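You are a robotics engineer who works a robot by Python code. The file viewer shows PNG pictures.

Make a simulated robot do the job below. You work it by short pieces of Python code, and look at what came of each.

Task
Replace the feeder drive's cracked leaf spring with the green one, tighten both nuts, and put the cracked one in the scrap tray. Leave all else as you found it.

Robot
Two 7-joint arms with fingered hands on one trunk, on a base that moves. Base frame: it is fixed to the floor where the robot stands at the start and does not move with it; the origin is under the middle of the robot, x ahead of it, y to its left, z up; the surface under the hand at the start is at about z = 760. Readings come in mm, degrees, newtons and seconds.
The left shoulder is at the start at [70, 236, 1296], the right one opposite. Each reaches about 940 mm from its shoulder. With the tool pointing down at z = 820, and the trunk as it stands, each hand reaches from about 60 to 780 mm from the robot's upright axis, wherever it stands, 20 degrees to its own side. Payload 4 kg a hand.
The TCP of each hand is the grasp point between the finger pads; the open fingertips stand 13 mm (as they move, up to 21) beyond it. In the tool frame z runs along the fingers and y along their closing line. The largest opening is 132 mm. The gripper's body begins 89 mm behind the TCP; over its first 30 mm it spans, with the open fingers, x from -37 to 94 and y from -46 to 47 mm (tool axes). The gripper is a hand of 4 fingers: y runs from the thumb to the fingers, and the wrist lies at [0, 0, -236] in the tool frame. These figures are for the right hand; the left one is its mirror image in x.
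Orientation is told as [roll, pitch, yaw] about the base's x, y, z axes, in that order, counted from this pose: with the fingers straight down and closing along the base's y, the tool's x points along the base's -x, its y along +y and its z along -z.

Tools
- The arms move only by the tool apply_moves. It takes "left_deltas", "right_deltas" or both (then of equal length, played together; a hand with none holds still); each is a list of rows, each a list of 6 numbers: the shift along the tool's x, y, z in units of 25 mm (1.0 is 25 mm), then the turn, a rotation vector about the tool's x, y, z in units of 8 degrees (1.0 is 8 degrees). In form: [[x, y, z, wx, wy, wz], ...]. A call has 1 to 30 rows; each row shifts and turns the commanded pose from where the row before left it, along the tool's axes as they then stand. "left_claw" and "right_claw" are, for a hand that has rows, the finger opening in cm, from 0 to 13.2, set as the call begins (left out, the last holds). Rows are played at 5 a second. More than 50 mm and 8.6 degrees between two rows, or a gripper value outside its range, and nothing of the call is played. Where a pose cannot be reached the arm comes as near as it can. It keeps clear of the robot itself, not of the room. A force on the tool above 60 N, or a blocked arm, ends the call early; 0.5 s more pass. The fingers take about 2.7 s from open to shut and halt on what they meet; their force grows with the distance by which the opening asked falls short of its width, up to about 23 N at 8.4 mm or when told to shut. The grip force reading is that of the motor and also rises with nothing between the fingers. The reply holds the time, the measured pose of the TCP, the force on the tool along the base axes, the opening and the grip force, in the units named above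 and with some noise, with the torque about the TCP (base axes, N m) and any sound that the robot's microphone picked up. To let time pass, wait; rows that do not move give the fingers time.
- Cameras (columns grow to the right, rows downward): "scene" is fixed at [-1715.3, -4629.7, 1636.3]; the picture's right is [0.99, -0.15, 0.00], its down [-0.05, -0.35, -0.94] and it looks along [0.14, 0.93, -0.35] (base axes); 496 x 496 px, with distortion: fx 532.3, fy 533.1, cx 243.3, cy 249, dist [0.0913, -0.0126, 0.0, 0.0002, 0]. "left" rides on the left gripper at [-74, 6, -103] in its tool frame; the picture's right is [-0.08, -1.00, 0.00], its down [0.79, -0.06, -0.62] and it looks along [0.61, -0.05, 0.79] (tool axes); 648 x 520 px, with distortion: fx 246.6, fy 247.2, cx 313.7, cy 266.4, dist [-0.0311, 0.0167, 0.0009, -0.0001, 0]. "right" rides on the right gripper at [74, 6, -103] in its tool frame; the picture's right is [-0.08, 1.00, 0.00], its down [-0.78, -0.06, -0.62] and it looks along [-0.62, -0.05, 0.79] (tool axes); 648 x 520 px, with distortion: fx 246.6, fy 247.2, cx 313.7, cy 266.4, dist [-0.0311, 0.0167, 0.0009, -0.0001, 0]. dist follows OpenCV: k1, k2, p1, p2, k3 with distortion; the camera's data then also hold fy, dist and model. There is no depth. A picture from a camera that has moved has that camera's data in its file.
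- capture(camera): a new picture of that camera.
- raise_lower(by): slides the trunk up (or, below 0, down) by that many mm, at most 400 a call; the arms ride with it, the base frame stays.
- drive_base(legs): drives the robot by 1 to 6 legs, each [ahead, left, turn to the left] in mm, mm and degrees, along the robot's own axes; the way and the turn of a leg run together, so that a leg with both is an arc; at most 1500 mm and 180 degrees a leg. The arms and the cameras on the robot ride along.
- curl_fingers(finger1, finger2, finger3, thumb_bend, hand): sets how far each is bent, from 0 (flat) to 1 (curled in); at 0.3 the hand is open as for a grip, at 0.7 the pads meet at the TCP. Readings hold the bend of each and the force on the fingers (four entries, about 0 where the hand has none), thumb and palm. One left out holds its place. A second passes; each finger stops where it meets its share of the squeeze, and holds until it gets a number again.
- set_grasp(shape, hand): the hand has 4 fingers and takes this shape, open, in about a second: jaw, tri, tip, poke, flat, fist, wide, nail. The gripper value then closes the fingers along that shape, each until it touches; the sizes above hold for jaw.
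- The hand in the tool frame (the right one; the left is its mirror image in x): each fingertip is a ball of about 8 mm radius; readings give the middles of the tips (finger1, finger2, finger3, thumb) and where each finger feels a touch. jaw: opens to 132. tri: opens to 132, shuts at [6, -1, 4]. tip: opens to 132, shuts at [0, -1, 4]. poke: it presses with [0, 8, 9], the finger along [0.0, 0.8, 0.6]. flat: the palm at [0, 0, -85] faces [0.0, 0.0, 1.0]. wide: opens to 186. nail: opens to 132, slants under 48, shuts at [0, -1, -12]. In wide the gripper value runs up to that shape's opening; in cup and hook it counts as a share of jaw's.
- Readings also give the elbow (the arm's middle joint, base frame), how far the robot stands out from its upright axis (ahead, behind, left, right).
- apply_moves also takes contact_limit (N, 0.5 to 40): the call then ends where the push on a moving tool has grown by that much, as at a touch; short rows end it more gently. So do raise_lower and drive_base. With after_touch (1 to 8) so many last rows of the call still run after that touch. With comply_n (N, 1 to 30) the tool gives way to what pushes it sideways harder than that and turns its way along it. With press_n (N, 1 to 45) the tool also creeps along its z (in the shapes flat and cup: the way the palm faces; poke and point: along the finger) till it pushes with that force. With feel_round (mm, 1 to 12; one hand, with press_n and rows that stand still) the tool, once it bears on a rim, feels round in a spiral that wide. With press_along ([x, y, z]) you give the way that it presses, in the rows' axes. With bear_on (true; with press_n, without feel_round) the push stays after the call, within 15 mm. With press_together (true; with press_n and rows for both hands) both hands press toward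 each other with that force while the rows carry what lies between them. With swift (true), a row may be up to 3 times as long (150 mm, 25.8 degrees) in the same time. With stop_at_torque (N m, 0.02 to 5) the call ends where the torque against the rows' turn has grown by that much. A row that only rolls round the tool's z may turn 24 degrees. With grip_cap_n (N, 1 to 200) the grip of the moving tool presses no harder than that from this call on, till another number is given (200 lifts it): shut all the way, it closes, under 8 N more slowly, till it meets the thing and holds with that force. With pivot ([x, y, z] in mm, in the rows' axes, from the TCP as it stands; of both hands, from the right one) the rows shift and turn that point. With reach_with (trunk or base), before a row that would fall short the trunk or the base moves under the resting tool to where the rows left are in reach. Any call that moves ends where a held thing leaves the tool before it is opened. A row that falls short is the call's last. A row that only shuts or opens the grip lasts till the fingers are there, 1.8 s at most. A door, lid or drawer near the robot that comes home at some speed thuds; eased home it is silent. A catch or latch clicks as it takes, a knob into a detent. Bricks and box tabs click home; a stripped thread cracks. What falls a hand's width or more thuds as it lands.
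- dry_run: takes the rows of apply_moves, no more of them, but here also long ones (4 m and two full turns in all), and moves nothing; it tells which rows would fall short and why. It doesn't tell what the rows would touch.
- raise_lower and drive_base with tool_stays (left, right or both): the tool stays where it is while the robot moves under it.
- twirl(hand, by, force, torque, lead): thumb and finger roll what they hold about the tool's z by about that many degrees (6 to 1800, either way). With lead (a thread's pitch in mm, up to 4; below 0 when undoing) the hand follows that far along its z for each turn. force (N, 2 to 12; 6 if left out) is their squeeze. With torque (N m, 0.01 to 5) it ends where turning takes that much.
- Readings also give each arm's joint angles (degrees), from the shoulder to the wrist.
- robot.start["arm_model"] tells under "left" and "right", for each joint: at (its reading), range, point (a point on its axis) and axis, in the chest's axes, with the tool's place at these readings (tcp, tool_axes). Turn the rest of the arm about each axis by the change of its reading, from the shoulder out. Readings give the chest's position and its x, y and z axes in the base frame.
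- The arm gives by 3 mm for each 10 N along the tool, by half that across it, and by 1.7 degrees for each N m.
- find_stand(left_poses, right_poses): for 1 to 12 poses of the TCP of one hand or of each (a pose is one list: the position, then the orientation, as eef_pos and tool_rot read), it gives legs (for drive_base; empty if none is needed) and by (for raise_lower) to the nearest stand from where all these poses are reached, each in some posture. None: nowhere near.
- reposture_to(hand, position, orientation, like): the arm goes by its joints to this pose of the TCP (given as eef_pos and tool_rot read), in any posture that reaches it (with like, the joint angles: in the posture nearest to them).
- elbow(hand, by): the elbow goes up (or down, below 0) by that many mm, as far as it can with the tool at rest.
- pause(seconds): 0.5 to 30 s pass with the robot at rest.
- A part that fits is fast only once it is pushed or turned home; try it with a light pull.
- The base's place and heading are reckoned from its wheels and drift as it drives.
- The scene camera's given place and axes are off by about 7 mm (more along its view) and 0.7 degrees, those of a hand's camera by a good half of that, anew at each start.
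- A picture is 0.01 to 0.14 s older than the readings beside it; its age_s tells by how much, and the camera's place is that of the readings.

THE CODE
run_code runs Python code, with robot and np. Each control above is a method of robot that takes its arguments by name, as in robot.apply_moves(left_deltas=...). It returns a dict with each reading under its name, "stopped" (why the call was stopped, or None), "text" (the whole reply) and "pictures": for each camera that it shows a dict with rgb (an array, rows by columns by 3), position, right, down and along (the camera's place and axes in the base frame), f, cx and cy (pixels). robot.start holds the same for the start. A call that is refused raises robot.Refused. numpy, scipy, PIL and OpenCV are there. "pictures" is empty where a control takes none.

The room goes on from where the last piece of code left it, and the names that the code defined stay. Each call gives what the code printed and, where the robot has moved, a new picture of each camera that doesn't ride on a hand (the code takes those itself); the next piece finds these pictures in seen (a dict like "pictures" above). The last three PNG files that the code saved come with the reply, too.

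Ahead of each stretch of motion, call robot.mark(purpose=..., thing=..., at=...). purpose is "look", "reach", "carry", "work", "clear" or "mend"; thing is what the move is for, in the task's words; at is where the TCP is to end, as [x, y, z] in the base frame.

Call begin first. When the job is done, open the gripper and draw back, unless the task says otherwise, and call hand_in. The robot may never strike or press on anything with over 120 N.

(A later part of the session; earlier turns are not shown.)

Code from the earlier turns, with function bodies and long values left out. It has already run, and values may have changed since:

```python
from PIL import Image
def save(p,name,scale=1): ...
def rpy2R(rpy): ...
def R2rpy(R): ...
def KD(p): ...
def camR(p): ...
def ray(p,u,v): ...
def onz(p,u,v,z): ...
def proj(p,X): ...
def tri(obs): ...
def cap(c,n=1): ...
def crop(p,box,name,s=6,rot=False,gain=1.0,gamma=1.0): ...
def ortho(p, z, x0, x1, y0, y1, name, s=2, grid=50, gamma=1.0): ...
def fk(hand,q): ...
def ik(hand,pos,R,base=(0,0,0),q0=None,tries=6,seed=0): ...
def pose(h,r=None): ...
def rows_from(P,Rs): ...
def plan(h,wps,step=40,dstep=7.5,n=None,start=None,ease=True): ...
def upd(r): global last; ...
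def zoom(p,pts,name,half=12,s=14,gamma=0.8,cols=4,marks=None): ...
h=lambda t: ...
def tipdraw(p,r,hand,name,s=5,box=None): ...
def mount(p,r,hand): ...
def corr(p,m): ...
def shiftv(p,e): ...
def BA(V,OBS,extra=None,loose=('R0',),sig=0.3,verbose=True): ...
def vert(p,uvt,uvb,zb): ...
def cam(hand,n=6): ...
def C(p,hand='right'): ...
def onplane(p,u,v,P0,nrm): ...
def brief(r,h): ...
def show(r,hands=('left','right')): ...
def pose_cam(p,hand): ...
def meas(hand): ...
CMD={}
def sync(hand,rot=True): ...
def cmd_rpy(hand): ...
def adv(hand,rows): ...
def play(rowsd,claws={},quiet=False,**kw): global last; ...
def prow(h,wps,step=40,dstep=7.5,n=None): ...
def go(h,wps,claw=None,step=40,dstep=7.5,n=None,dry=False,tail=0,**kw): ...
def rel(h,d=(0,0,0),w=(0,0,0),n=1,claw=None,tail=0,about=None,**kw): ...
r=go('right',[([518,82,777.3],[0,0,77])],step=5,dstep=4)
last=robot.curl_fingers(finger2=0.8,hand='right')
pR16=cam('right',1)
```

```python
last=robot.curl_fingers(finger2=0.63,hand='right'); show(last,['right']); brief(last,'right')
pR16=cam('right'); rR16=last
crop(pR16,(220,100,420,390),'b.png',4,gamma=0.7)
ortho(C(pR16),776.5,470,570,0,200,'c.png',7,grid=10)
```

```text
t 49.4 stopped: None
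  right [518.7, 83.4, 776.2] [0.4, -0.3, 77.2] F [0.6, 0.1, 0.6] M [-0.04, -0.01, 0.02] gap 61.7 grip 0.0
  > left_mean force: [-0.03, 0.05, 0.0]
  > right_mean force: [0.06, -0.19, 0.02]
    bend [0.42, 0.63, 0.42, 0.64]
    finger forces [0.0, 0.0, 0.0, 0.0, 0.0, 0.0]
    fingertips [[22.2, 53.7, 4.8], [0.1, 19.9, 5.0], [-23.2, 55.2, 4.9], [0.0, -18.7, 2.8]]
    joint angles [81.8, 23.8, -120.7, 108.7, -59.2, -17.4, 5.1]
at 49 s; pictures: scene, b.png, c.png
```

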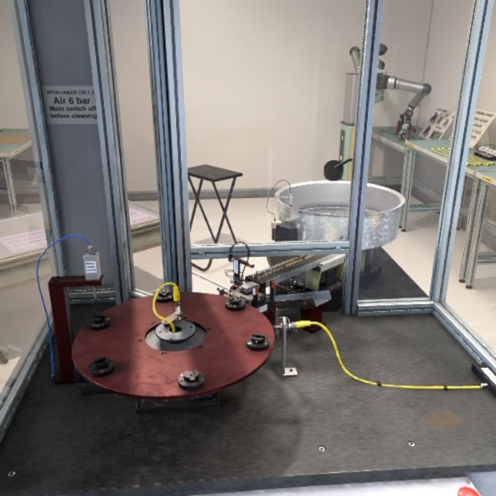

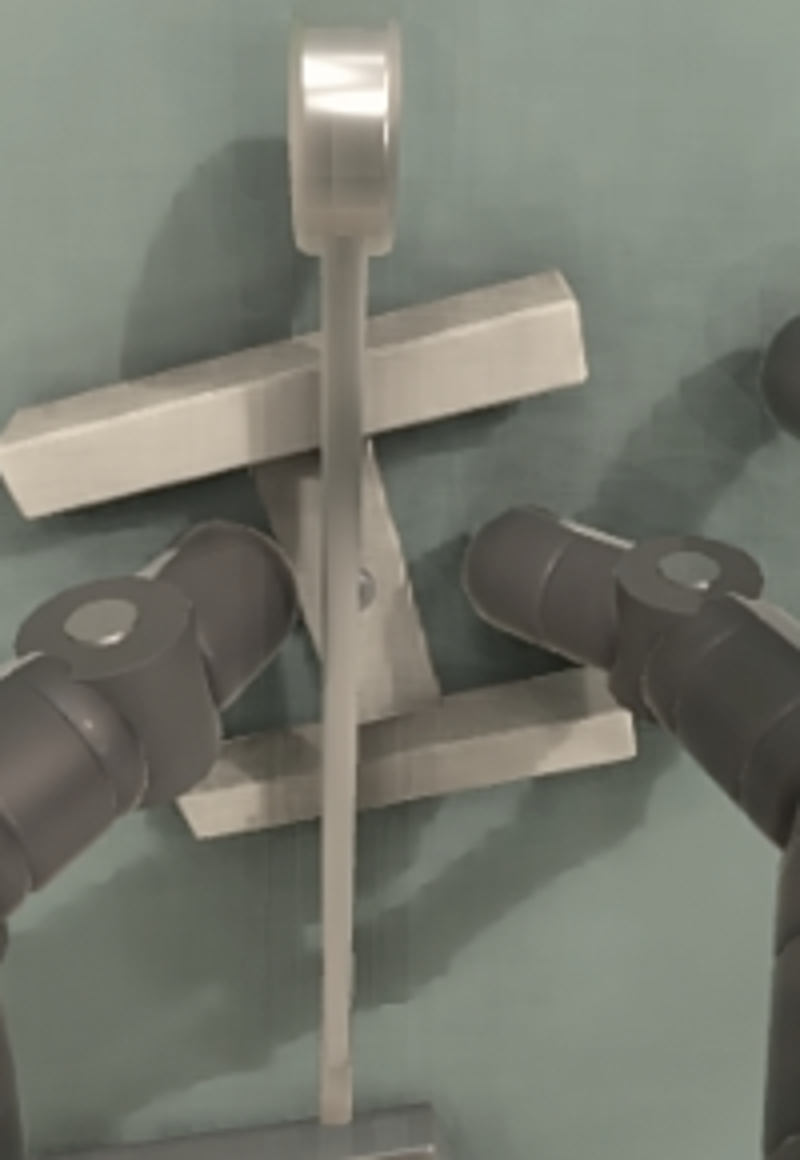

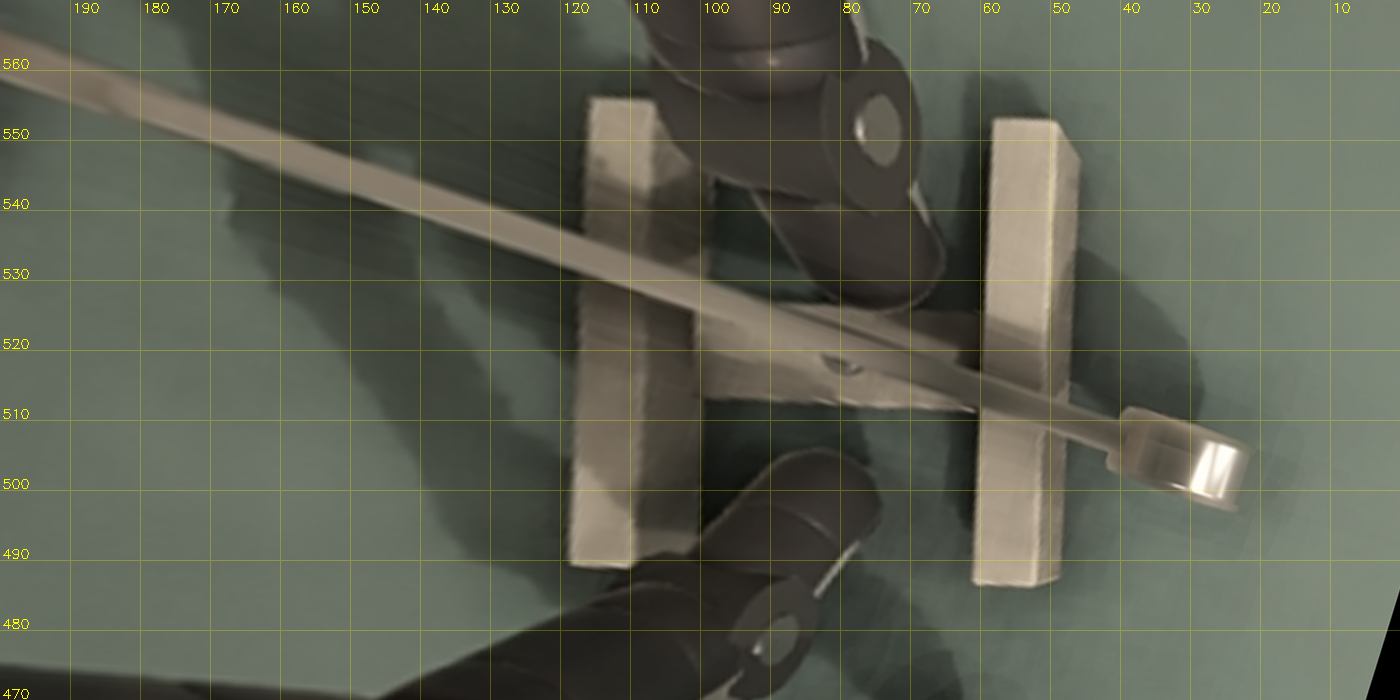

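```python
ortho(C(pR16),784.5,470,570,0,200,'c.png',7,grid=10)
print(meas('right')[0],CMD['right'][0])
```

```text
[518.35156032  82.87770207 776.03608568] [518.   82.  777.3]
at 49 s; pictures: c.png
```

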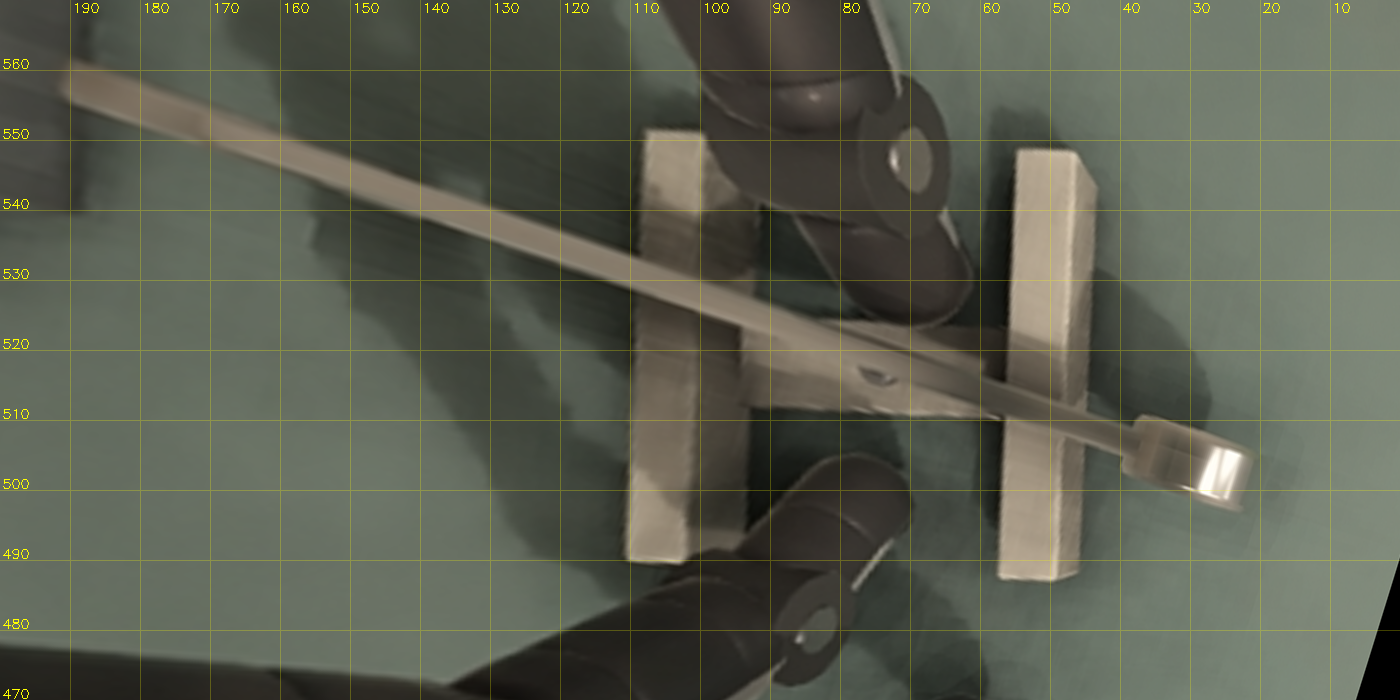

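```python
robot.mark(purpose='mend',thing='wrench',at=[523.5,88.7,788])
r=go('right',[([520.5,84,785],[0,0,74.5]),([523.3,88.3,788.3],[0,0,71.9])],step=8,dstep=4); brief(r,'right')
last=robot.set_grasp(shape='jaw',hand='right'); show(last,['right']); brief(last,'right')
r=play({'right':[[0]*6]},{'right':1.6}); brief(r,'right')
pR17=cam('right'); rR17=last
crop(pR17,(220,60,420,390),'b.png',4,gamma=0.7)
```

```text
t 50.3 stopped: None
  right [524.3, 86.6, 787.8] [0.1, 0.1, 72.1] F [0.1, -0.2, 1.0] M [0.03, 0.02, -0.01] gap 62.2 grip 0.2
  cmd right [523.3  88.3 788.3] [ 0.   0.  71.9]
    bend [0.42, 0.63, 0.42, 0.64]
    finger forces [0.0, 0.0, 0.0, 0.1, 0.1, 0.0]
    fingertips [[22.2, 53.7, 4.8], [-0.3, 19.1, 5.2], [-23.2, 55.2, 4.9], [0.0, -18.7, 2.8]]
    joint angles [82.3, 23.4, -119.0, 108.9, -61.3, -16.8, 11.2]
t 51.2 stopped: None
  right [523.8, 86.5, 787.6] [0.1, 0.0, 72.2] F [0.5, 0.0, 0.5] M [-0.02, -0.01, 0.01] gap 126.2 grip 0.0
    bend [0.31, 0.32, 0.3, 0.33]
    finger forces [0.1, 0.1, 0.0, 0.0, 0.0, 0.1]
    fingertips [[23.2, 73.1, 4.4], [-0.2, 69.7, 6.3], [-23.1, 72.6, 5.5], [0.1, -70.7, 5.4]]
    joint angles [82.3, 23.4, -119.0, 109.0, -61.2, -16.8, 11.2]
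t 54.3 stopped: None
  right [523.9, 86.5, 787.6] [0.1, 0.0, 72.2] F [-1.0, -0.3, 0.6] M [0.01, 0.0, 0.0] gap 15.6 grip 0.0
  > left_mean force: [0.17, 0.12, 0.11]
  > right_mean force: [-0.04, 0.04, -0.07]
  cmd right [523.3  88.3 788.3] [ 0.   0.  71.9]
    bend [0.66, 0.66, 0.66, 0.65]
    finger forces [0.0, 0.0, 0.0, 0.1, 0.0, 0.0]
    fingertips [[22.4, 15.3, 5.1], [-0.1, 13.4, 4.5], [-23.0, 14.1, 5.5], [-0.5, -16.7, 3.4]]
    joint angles [82.3, 23.4, -119.0, 109.0, -61.2, -16.8, 11.2]
at 54 s; pictures: scene, b.png
```

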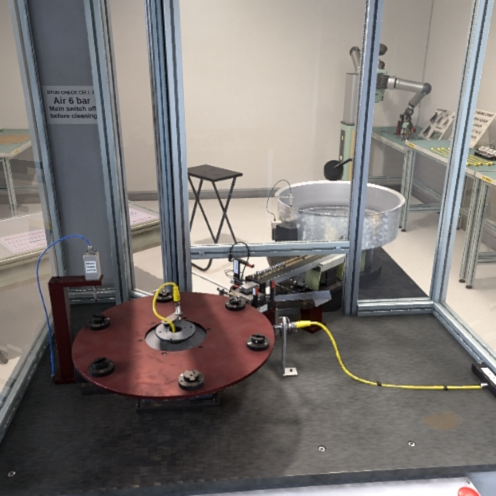

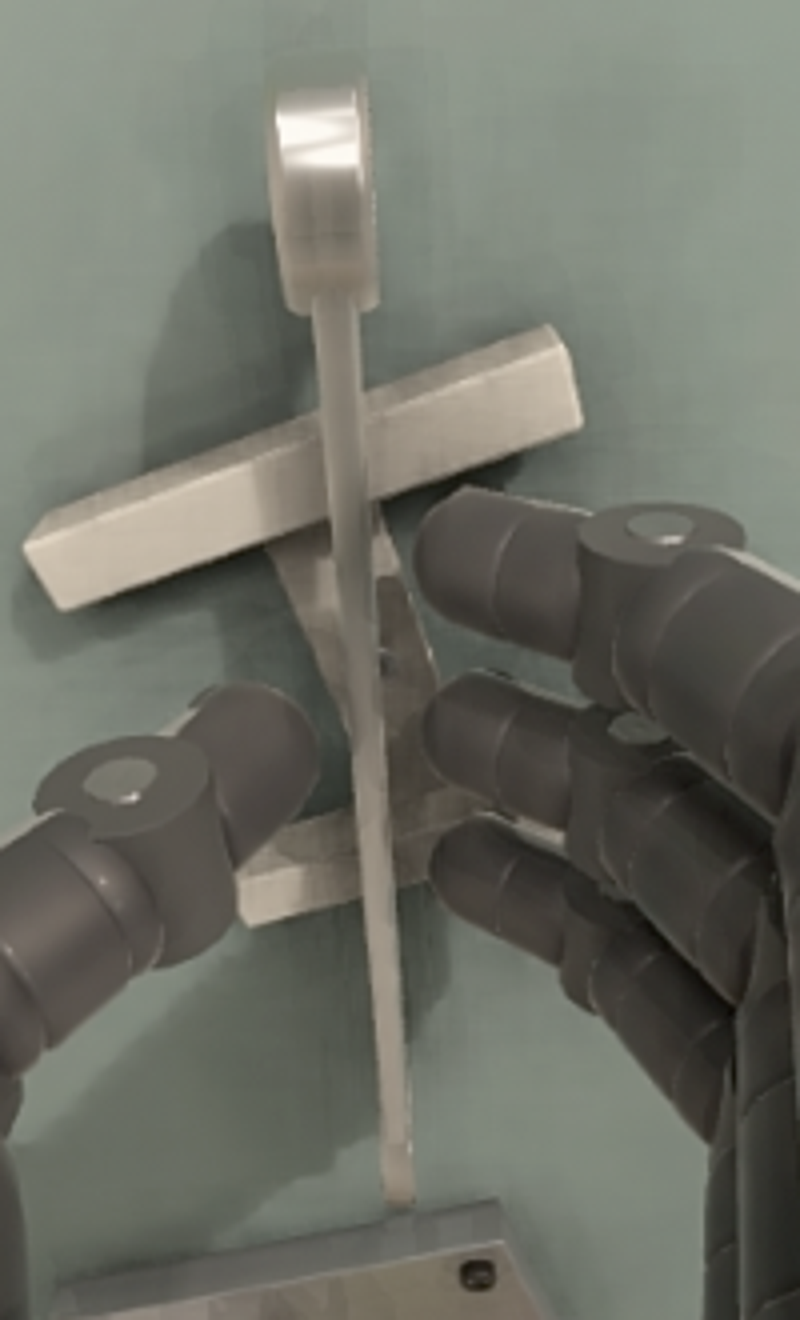

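```python
r=rel('right',(0.5,0,-1.7),n=1,claw=0,tail=5); brief(r,'right')
pR18=cam('right'); rR18=last
crop(pR18,(220,60,420,390),'b.png',4,gamma=0.7)
```

```text
t 55.7 stopped: None
  right [523.4, 90.3, 786.5] [0.1, 0.1, 72.1] F [-0.1, -0.3, 0.6] M [-0.02, -0.01, -0.01] gap 2.8 grip 23.1
  > left_mean force: [-0.28, -0.15, 0.15]
  > right_mean force: [-0.39, 0.06, 0.76]
  cmd right [523.8  88.3 786.6] [ 0.   0.  71.9]
    bend [0.71, 0.71, 0.71, 0.69]
    finger forces [6.8, 6.8, 6.5, 0.0, 19.8, 0.0]
    fingertips [[23.2, 7.4, 4.7], [0.1, 6.7, 5.0], [-23.1, 7.0, 4.2], [-0.1, -9.1, 2.5]]
    touch [[22.2, 0.7, 5.3], [0.0, 0.5, 4.1], [-22.5, 2.1, 3.5], [-0.5, -3.6, 3.4]]
    joint angles [82.1, 23.4, -119.1, 108.7, -61.1, -16.9, 11.0]
at 56 s; pictures: scene, b.png
```

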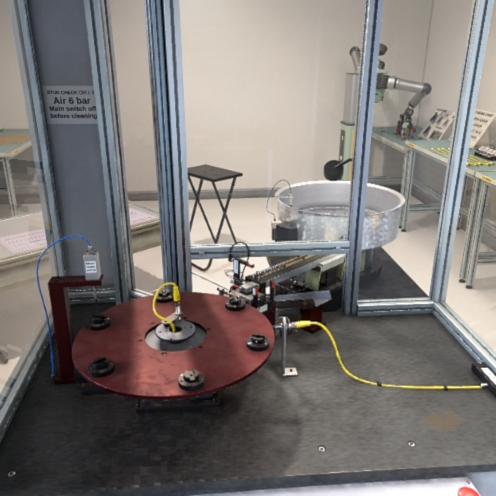

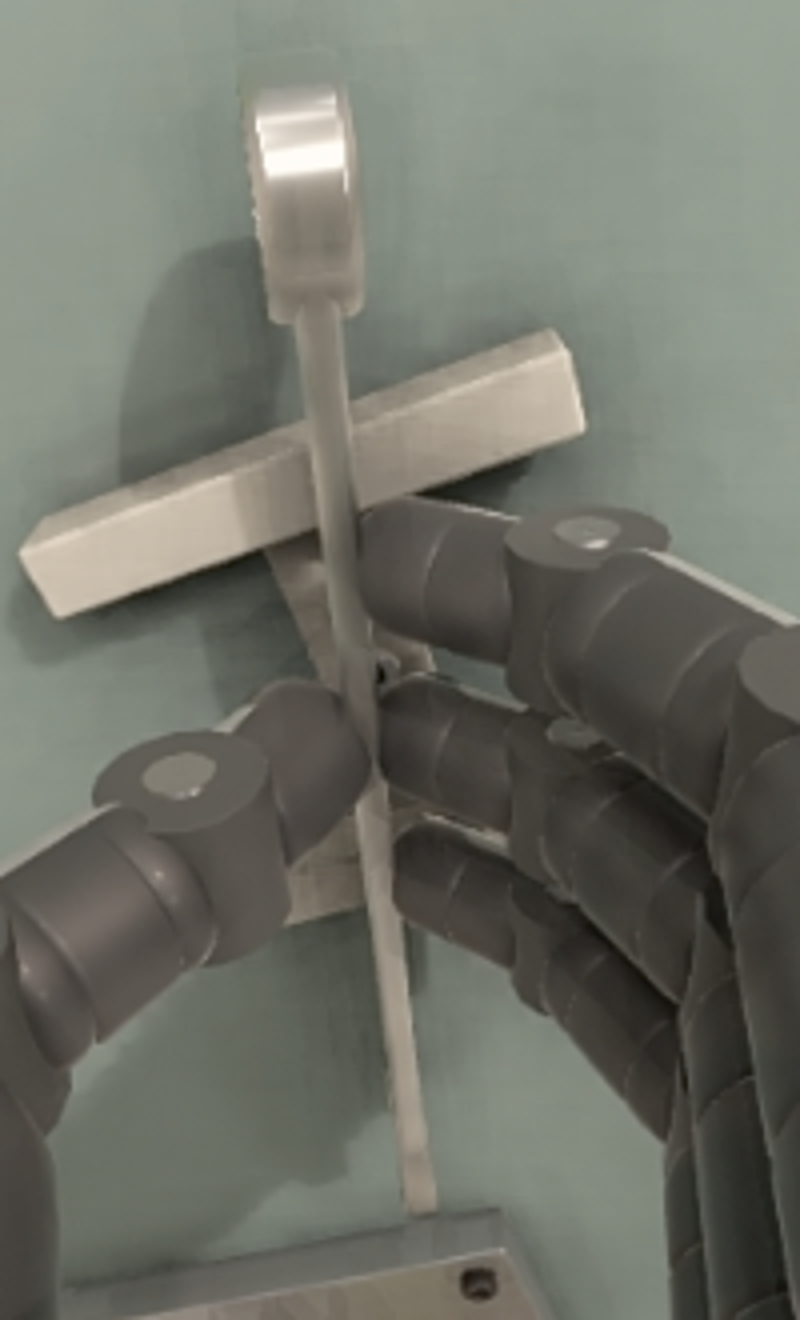

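```python
w=[([523.8,86,797],[3,0,72.5]),([523,60,800],[24,0,81]),([522.5,42,797],[40,0,86])]
go('right',w,dry=True,step=15,dstep=7)
robot.mark(purpose='mend',thing='wrench',at=[522.5,42,791])
r=go('right',w,step=15,dstep=7); brief(r,'right')
r=rel('right',(0,0,-8),n=5,contact_limit=1.5); brief(r,'right')
pR19=cam('right'); rR19=last; save(pR19,'a.png',2)
```

```text
8 every row is in reach
right fingertips at the last pose, as now bent (base frame): [[512.0, 20.0, 797.0], [514.0, 43.0, 797.0], [516.0, 65.0, 798.0], [528.0, 42.0, 789.0]]
t 57.8 stopped: None
  right [522.7, 41.1, 795.4] [40.2, -0.4, 86.2] F [0.5, -0.6, -0.7] M [-0.05, 0.05, 0.0] gap 2.0 grip 22.9
  cmd right [522.5  42.  797. ] [40.  0. 86.]
    bend [0.71, 0.71, 0.7, 0.69]
    finger forces [6.7, 6.7, 6.1, 0.0, 19.8, 0.0]
    fingertips [[23.2, 7.4, 4.7], [0.1, 6.7, 5.0], [-23.1, 7.0, 4.2], [-0.1, -9.1, 2.5]]
    touch [[22.2, 0.9, 4.2], [-0.2, 0.2, 3.5], [-22.1, 1.7, 3.8], [-0.1, -3.4, 2.0]]
    joint angles [80.7, 14.3, -125.8, 69.2, -72.7, 39.1, -35.3]
t 60.2 stopped: stopped in row 5 (right hand): the force on the tool changed by as much as was asked; the commanded pose now lies on the row's line, as far along as the tool got
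  right [521.1, 41.6, 788.5] [40.1, -0.6, 86.2] F [0.8, 0.1, 0.6] M [0.09, -0.01, 0.02] gap 1.9 grip 23.2
  cmd right [521.5  41.5 788.2] [40.  0. 86.]
    bend [0.71, 0.71, 0.7, 0.69]
    finger forces [6.3, 6.6, 7.4, 0.1, 19.9, 0.0]
    fingertips [[23.2, 7.4, 4.7], [0.1, 6.7, 5.0], [-23.1, 7.0, 4.2], [-0.1, -9.1, 2.5]]
    touch [[23.3, 0.6, 4.9], [-0.5, 0.7, 4.1], [-23.3, 2.6, 4.7], [-0.6, -3.1, 3.1]]
    joint angles [79.9, 13.8, -126.2, 68.0, -72.2, 39.1, -35.7]
at 60 s; pictures: scene, a.png
```

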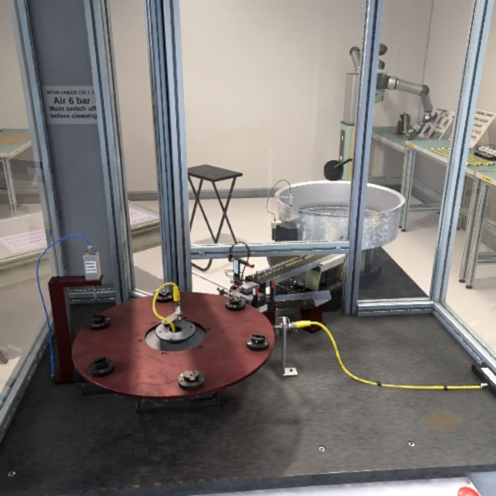

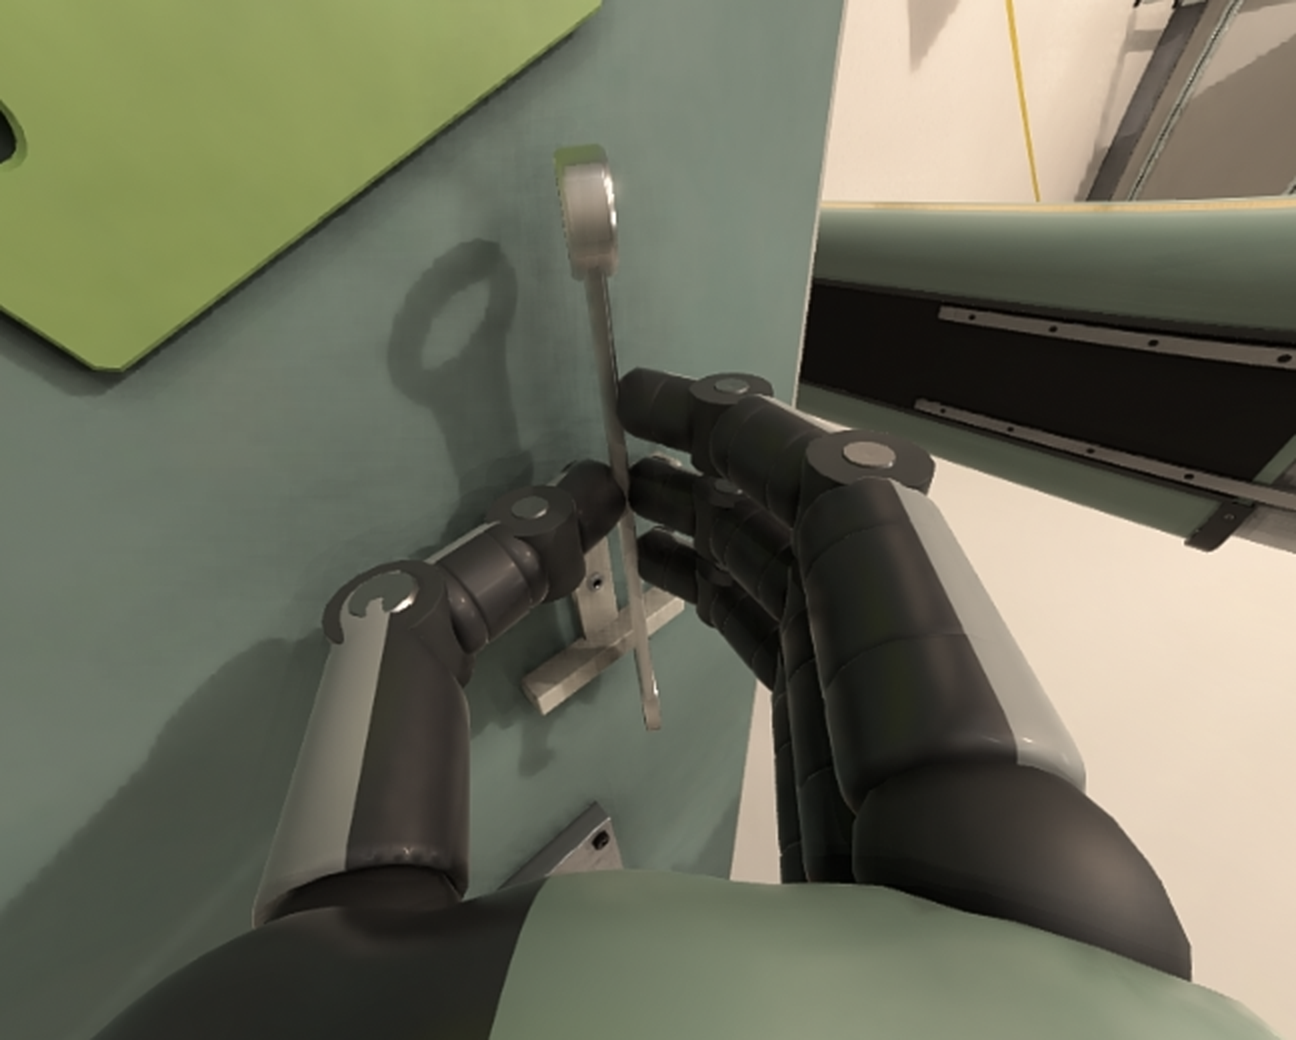

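```python
r=play({'right':[[0]*6]*3},{'right':2.6}); brief(r,'right')
pR20=cam('right',2); save(pR20,'a.png',2)
```

```text
t 62.0 stopped: None
  right [521.1, 41.7, 788.5] [40.4, -0.3, 86.3] F [0.3, -0.5, -0.9] M [-0.05, 0.01, 0.0] gap 26.2 grip 0.0
  > left_mean force: [-0.13, 0.13, 0.13]
  > right_mean force: [0.31, 0.2, -0.11]
  cmd right [521.5  41.5 788.2] [40.  0. 86.]
    bend [0.62, 0.62, 0.62, 0.62]
    finger forces [0.1, 0.1, 0.1, 0.0, 0.0, 0.1]
    fingertips [[23.1, 21.2, 5.3], [0.4, 21.4, 5.4], [-23.1, 20.9, 5.7], [0.2, -21.9, 3.1]]
    joint angles [79.9, 13.7, -126.3, 67.9, -72.2, 39.1, -35.7]
at 62 s; pictures: scene, a.png
```

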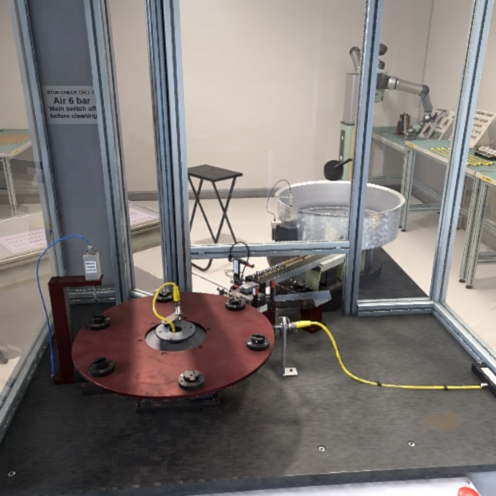

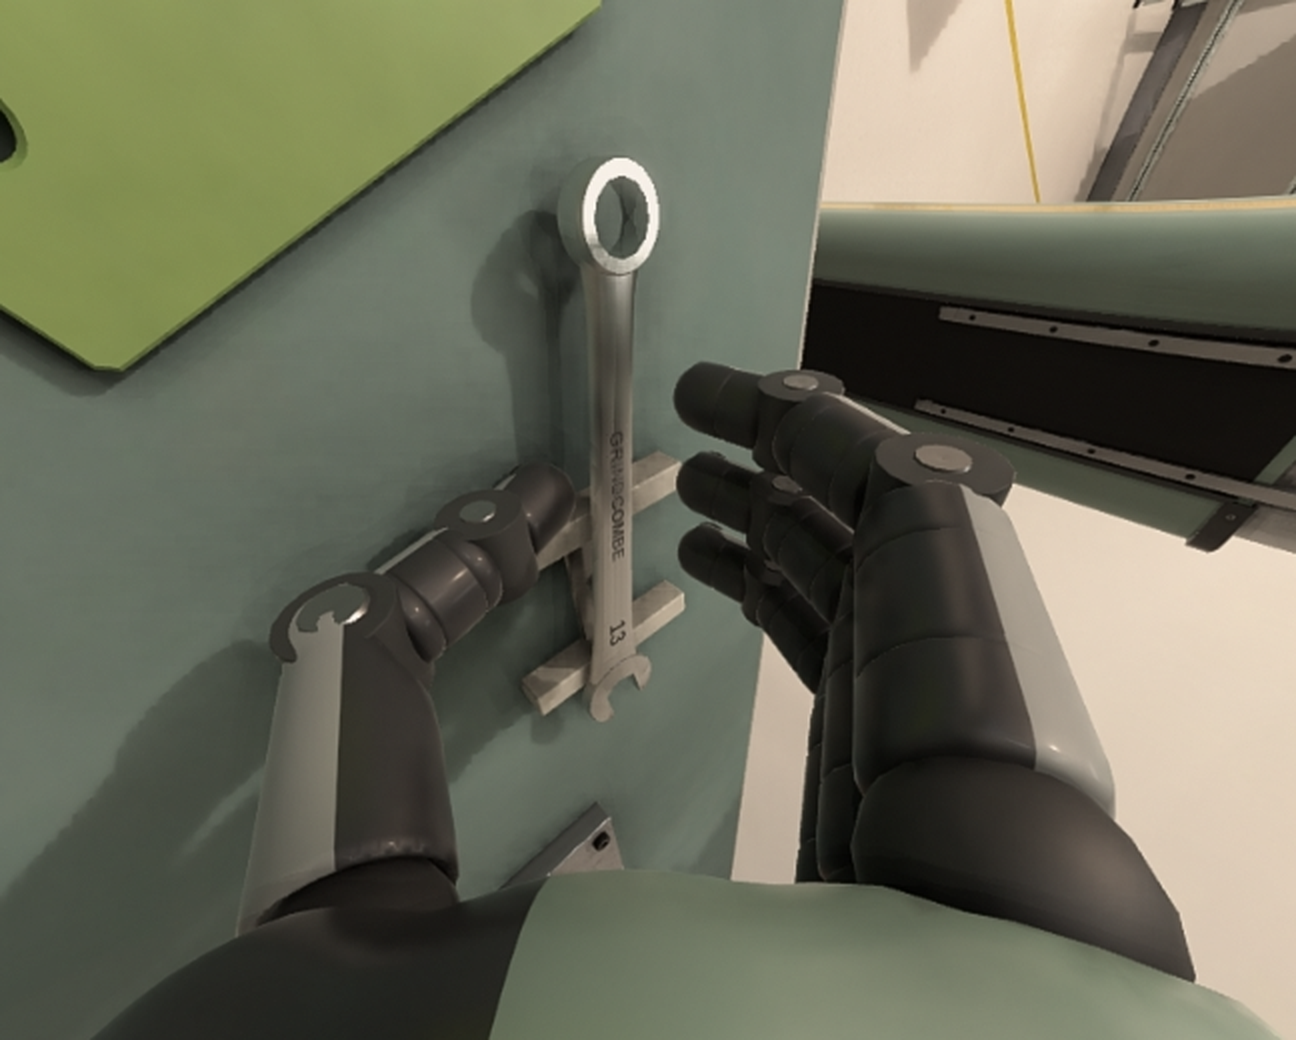

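```python
pR20=cam('right'); rR20=last
ortho(C(pR20),776,470,570,-45,155,'c.png',7,grid=10)
```

```text
at 62 s; pictures: c.png
```

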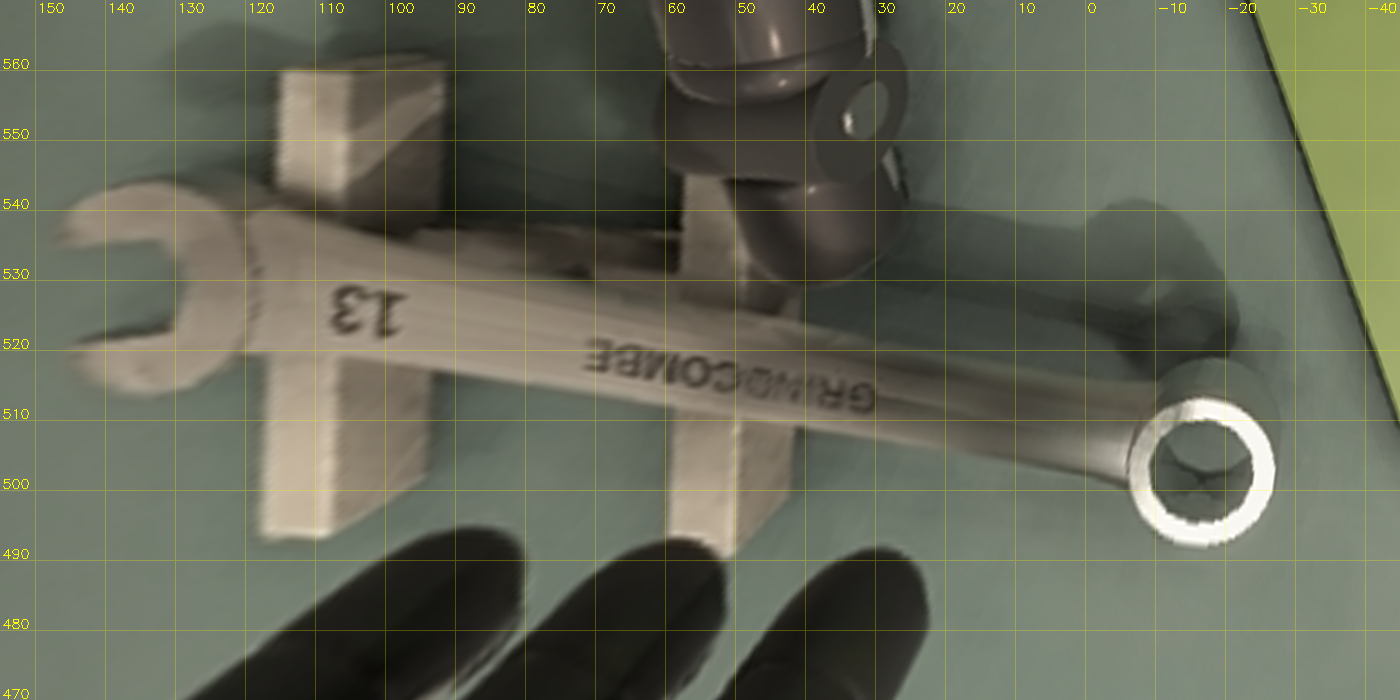

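```python
robot.mark(purpose='reach',thing='wrench',at=[511,17,777.3])
r=go('right',[([517,28,793],[21,0,83]),([510.8,17,788],[0,0,80.5])],step=10,dstep=7); brief(r,'right')
pR21=cam('right'); rR21=last; save(pR21,'a.png',2)
ortho(C(pR21),776,470,570,-45,155,'c.png',7,grid=10)
print(meas('right')[0])
```

```text
t 64.0 stopped: None
  right [511.6, 17.3, 789.4] [0.3, 0.0, 80.4] F [0.1, 0.6, 0.2] M [-0.02, 0.02, 0.0] gap 26.4 grip 0.1
  cmd right [510.8  17.  788. ] [ 0.   0.  80.5]
    bend [0.62, 0.62, 0.62, 0.62]
    finger forces [0.0, 0.0, 0.0, 0.0, 0.0, 0.0]
    fingertips [[23.1, 21.2, 5.3], [0.4, 21.4, 5.4], [-23.1, 20.9, 5.7], [0.4, -22.8, 2.7]]
    joint angles [83.1, 35.6, -121.1, 114.9, -59.4, -19.1, -4.8]
[511.12145811  16.761056   789.29947781]
at 64 s; pictures: scene, a.png, c.png
```

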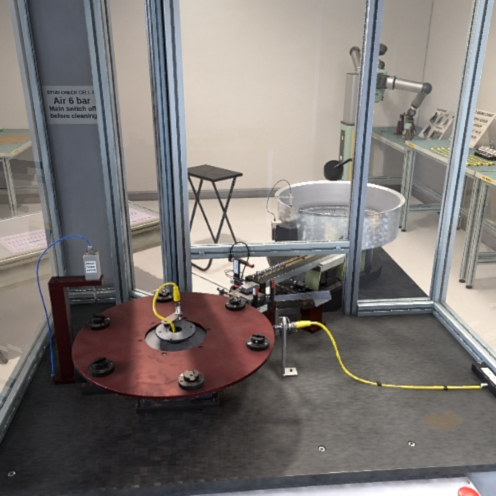

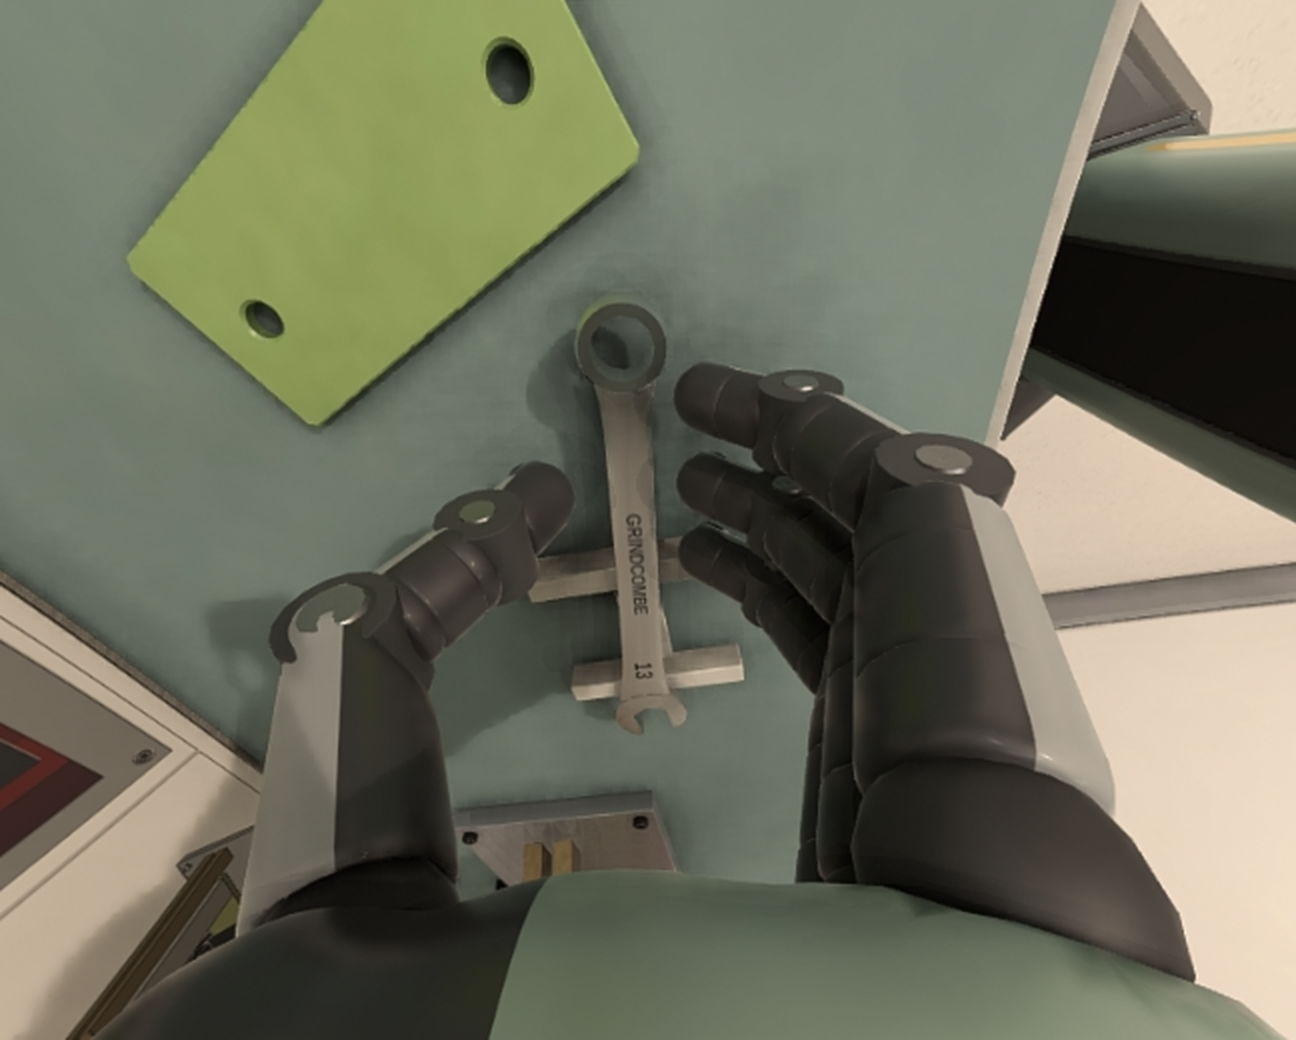

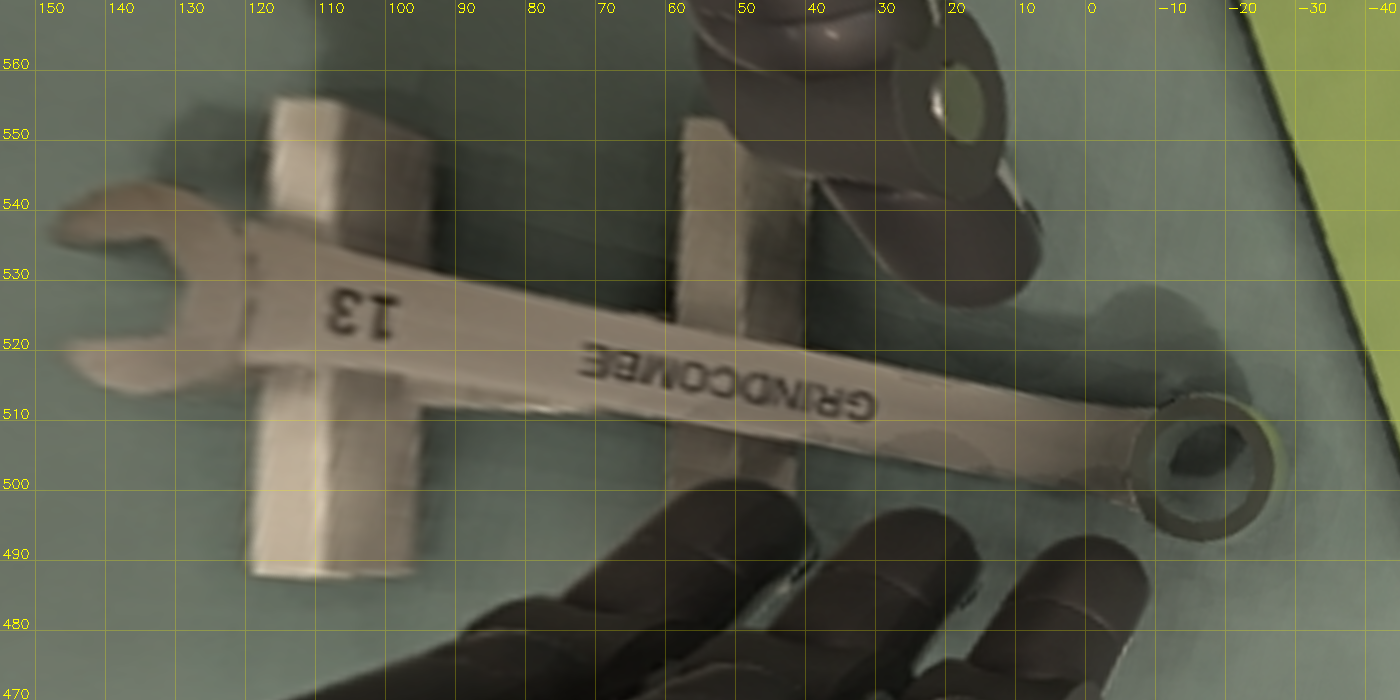

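```python
r=go('right',[([509.3,17.8,777],[0,0,79.7])],step=5,contact_limit=3); brief(r,'right')
print(meas('right')[0])
if not r['stopped']:
    r=play({'right':[[0]*6]*5},{'right':0}); brief(r,'right')
pR22=cam('right'); rR22=last; save(pR22,'a.png',2)
crop(pR22,(220,130,420,390),'b.png',5,gamma=0.7)
```

```text
t 65.3 stopped: None
  right [510.7, 17.2, 777.1] [0.3, 0.0, 79.9] F [0.2, 0.0, -0.2] M [0.01, 0.0, 0.01] gap 26.4 grip 0.0
  cmd right [509.3  17.8 777. ] [ 0.   0.  79.7]
    bend [0.62, 0.62, 0.62, 0.62]
    finger forces [0.0, 0.0, 0.1, 0.1, 0.0, 0.1]
    fingertips [[23.1, 21.2, 5.3], [0.4, 21.4, 5.4], [-23.1, 20.9, 5.7], [0.4, -22.8, 2.7]]
    joint angles [81.6, 35.1, -121.4, 113.3, -58.4, -19.8, -5.3]
[510.62441511  17.598545   777.439494  ]
t 67.6 stopped: None
  right [510.2, 18.7, 777.9] [0.3, 0.1, 79.8] F [-0.2, 0.0, 0.5] M [-0.04, 0.02, -0.03] gap 9.1 grip 23.1
  > left_mean force: [-0.21, 0.08, 0.1]
  > right_mean force: [0.12, 0.17, -0.05]
  cmd right [509.3  17.8 777. ] [ 0.   0.  79.7]
    bend [0.69, 0.69, 0.68, 0.66]
    finger forces [7.6, 6.8, 6.5, 0.0, 20.8, 0.0]
    fingertips [[23.1, 8.9, 5.2], [-0.5, 9.4, 4.9], [-23.4, 11.4, 5.3], [0.6, -14.9, 2.4]]
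    touch [[22.6, 3.6, 5.3], [-0.3, 4.1, 4.7], [-22.6, 6.1, 5.9], [-0.7, -8.0, 3.5]]
    joint angles [81.6, 35.0, -121.4, 113.4, -58.5, -19.8, -5.2]
at 68 s; pictures: scene, a.png, b.png
```

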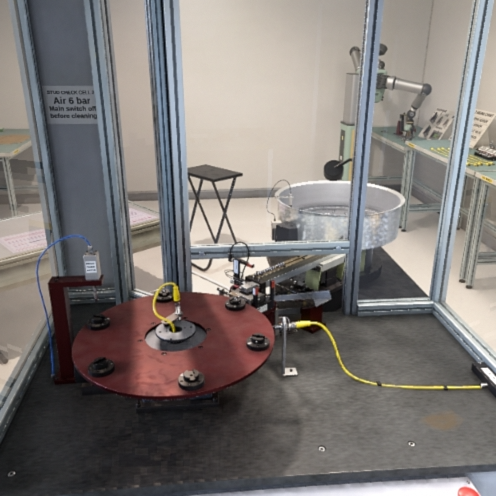

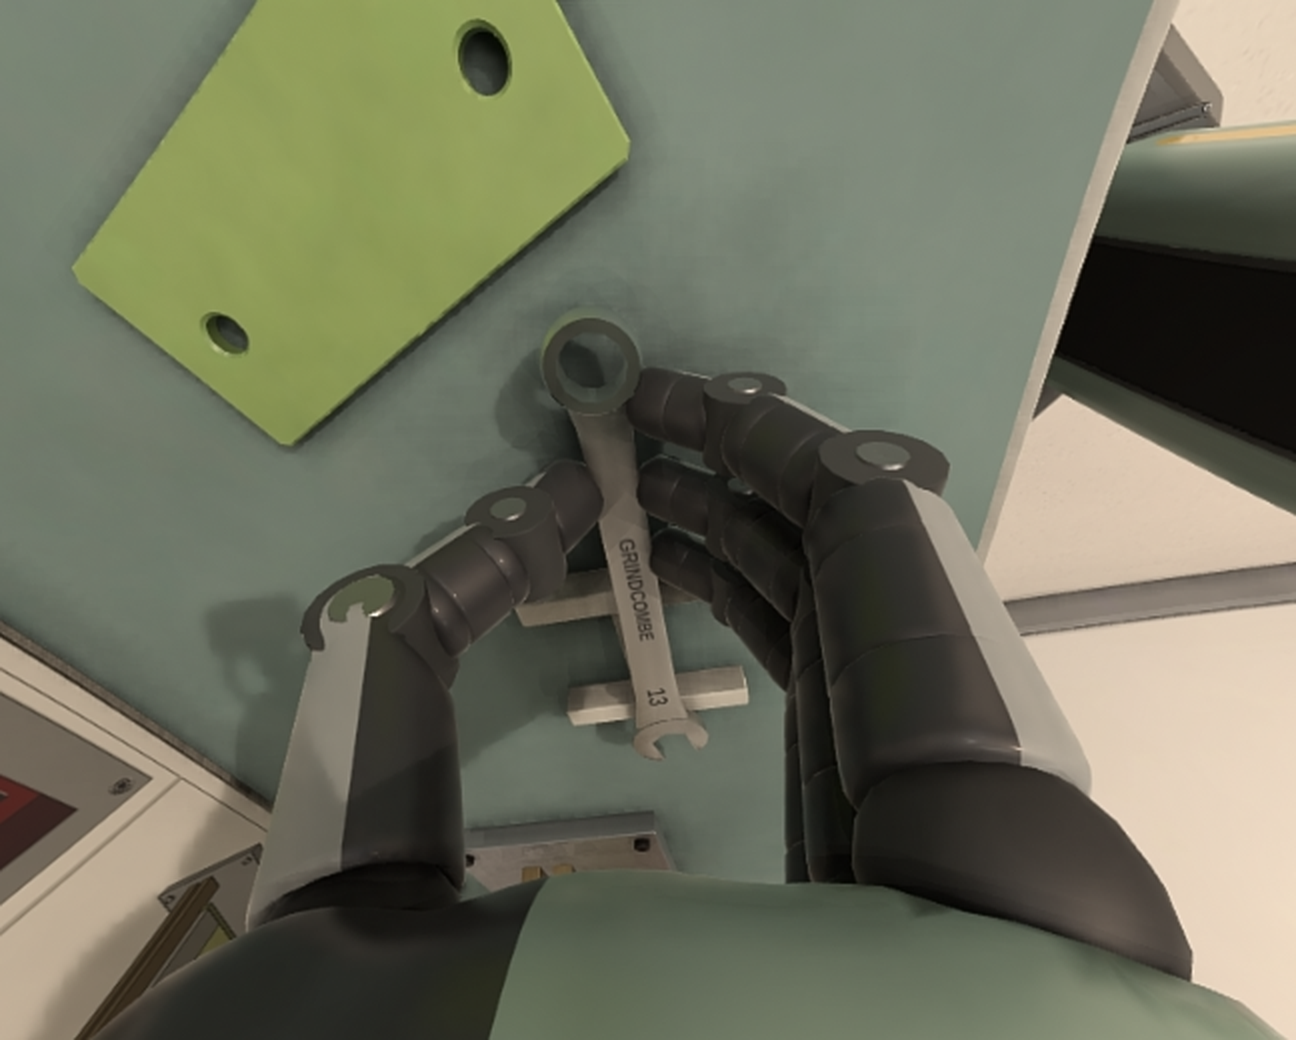

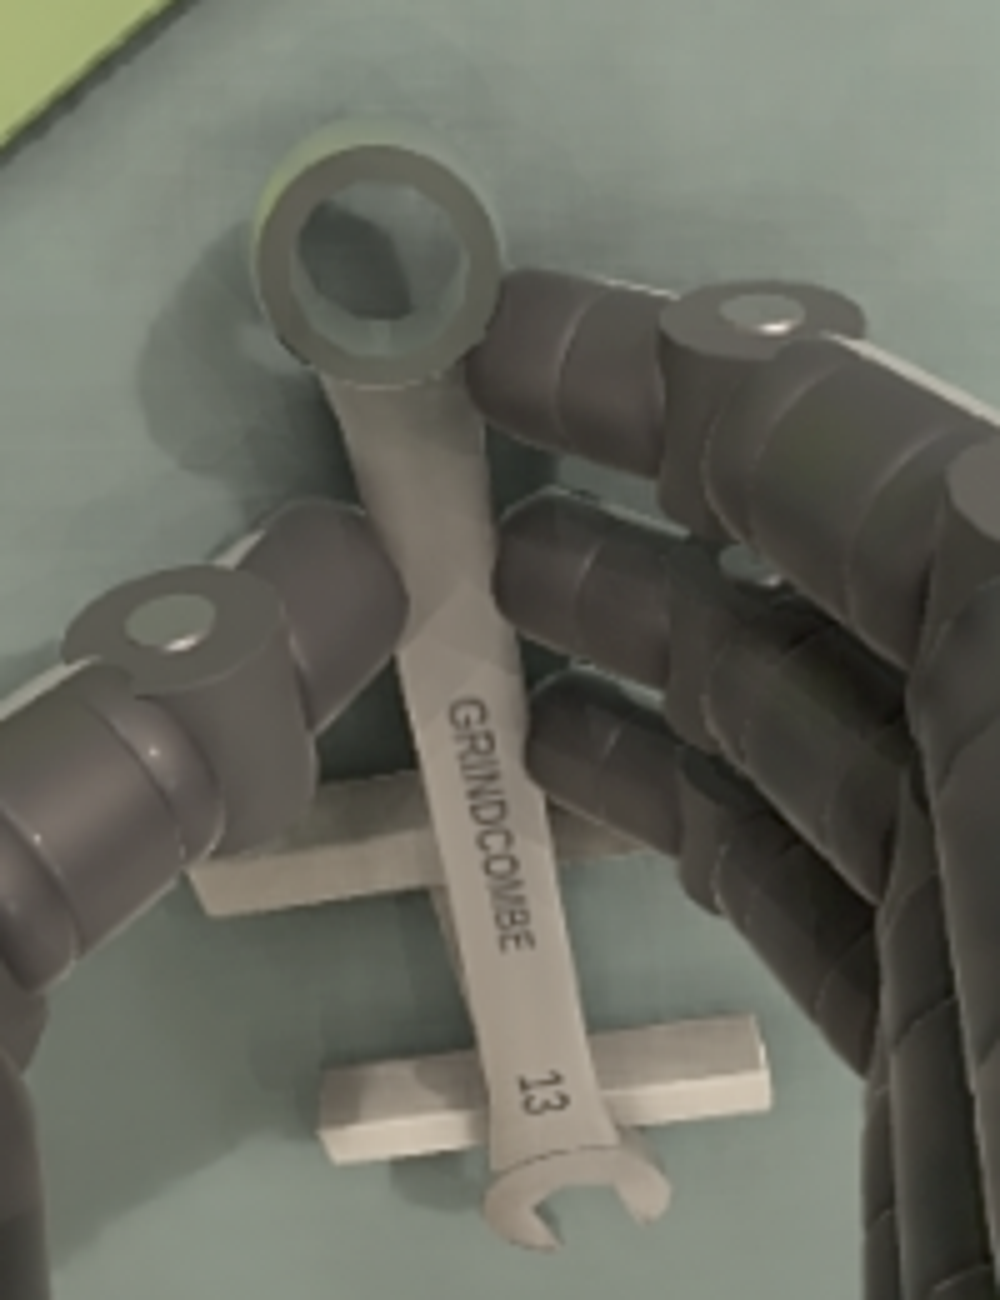

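```python
robot.mark(purpose='carry',thing='wrench',at=[490,185,1000])
r=go('right',[([508,22,815],[0,0,79])],step=14); brief(r,'right')
pR23=cam('right'); rR23=last
a=np.hstack([pR22['rgb'][130:390,240:400],pR23['rgb'][130:390,240:400]])
Image.fromarray(a).resize((1280,1040),Image.BICUBIC).save('a.png')
```

```text
t 68.9 stopped: None
  right [509.9, 23.5, 815.4] [0.4, -0.2, 79.1] F [0.4, -0.8, -0.4] M [0.0, 0.01, 0.01] gap 9.1 grip 23.2
  cmd right [508.  22. 815.] [ 0.  0. 79.]
    bend [0.7, 0.69, 0.68, 0.66]
    finger forces [8.2, 6.5, 6.9, 0.0, 21.7, 0.0]
    fingertips [[23.1, 8.9, 5.2], [-0.5, 9.4, 4.9], [-23.4, 11.4, 5.3], [0.6, -14.9, 2.4]]
    touch [[23.8, 3.6, 5.1], [-0.1, 3.9, 5.6], [-22.3, 7.1, 5.2], [0.4, -7.8, 3.3]]
    joint angles [86.6, 35.8, -120.1, 118.7, -62.0, -17.1, 0.4]
at 69 s; pictures: scene, a.png
```

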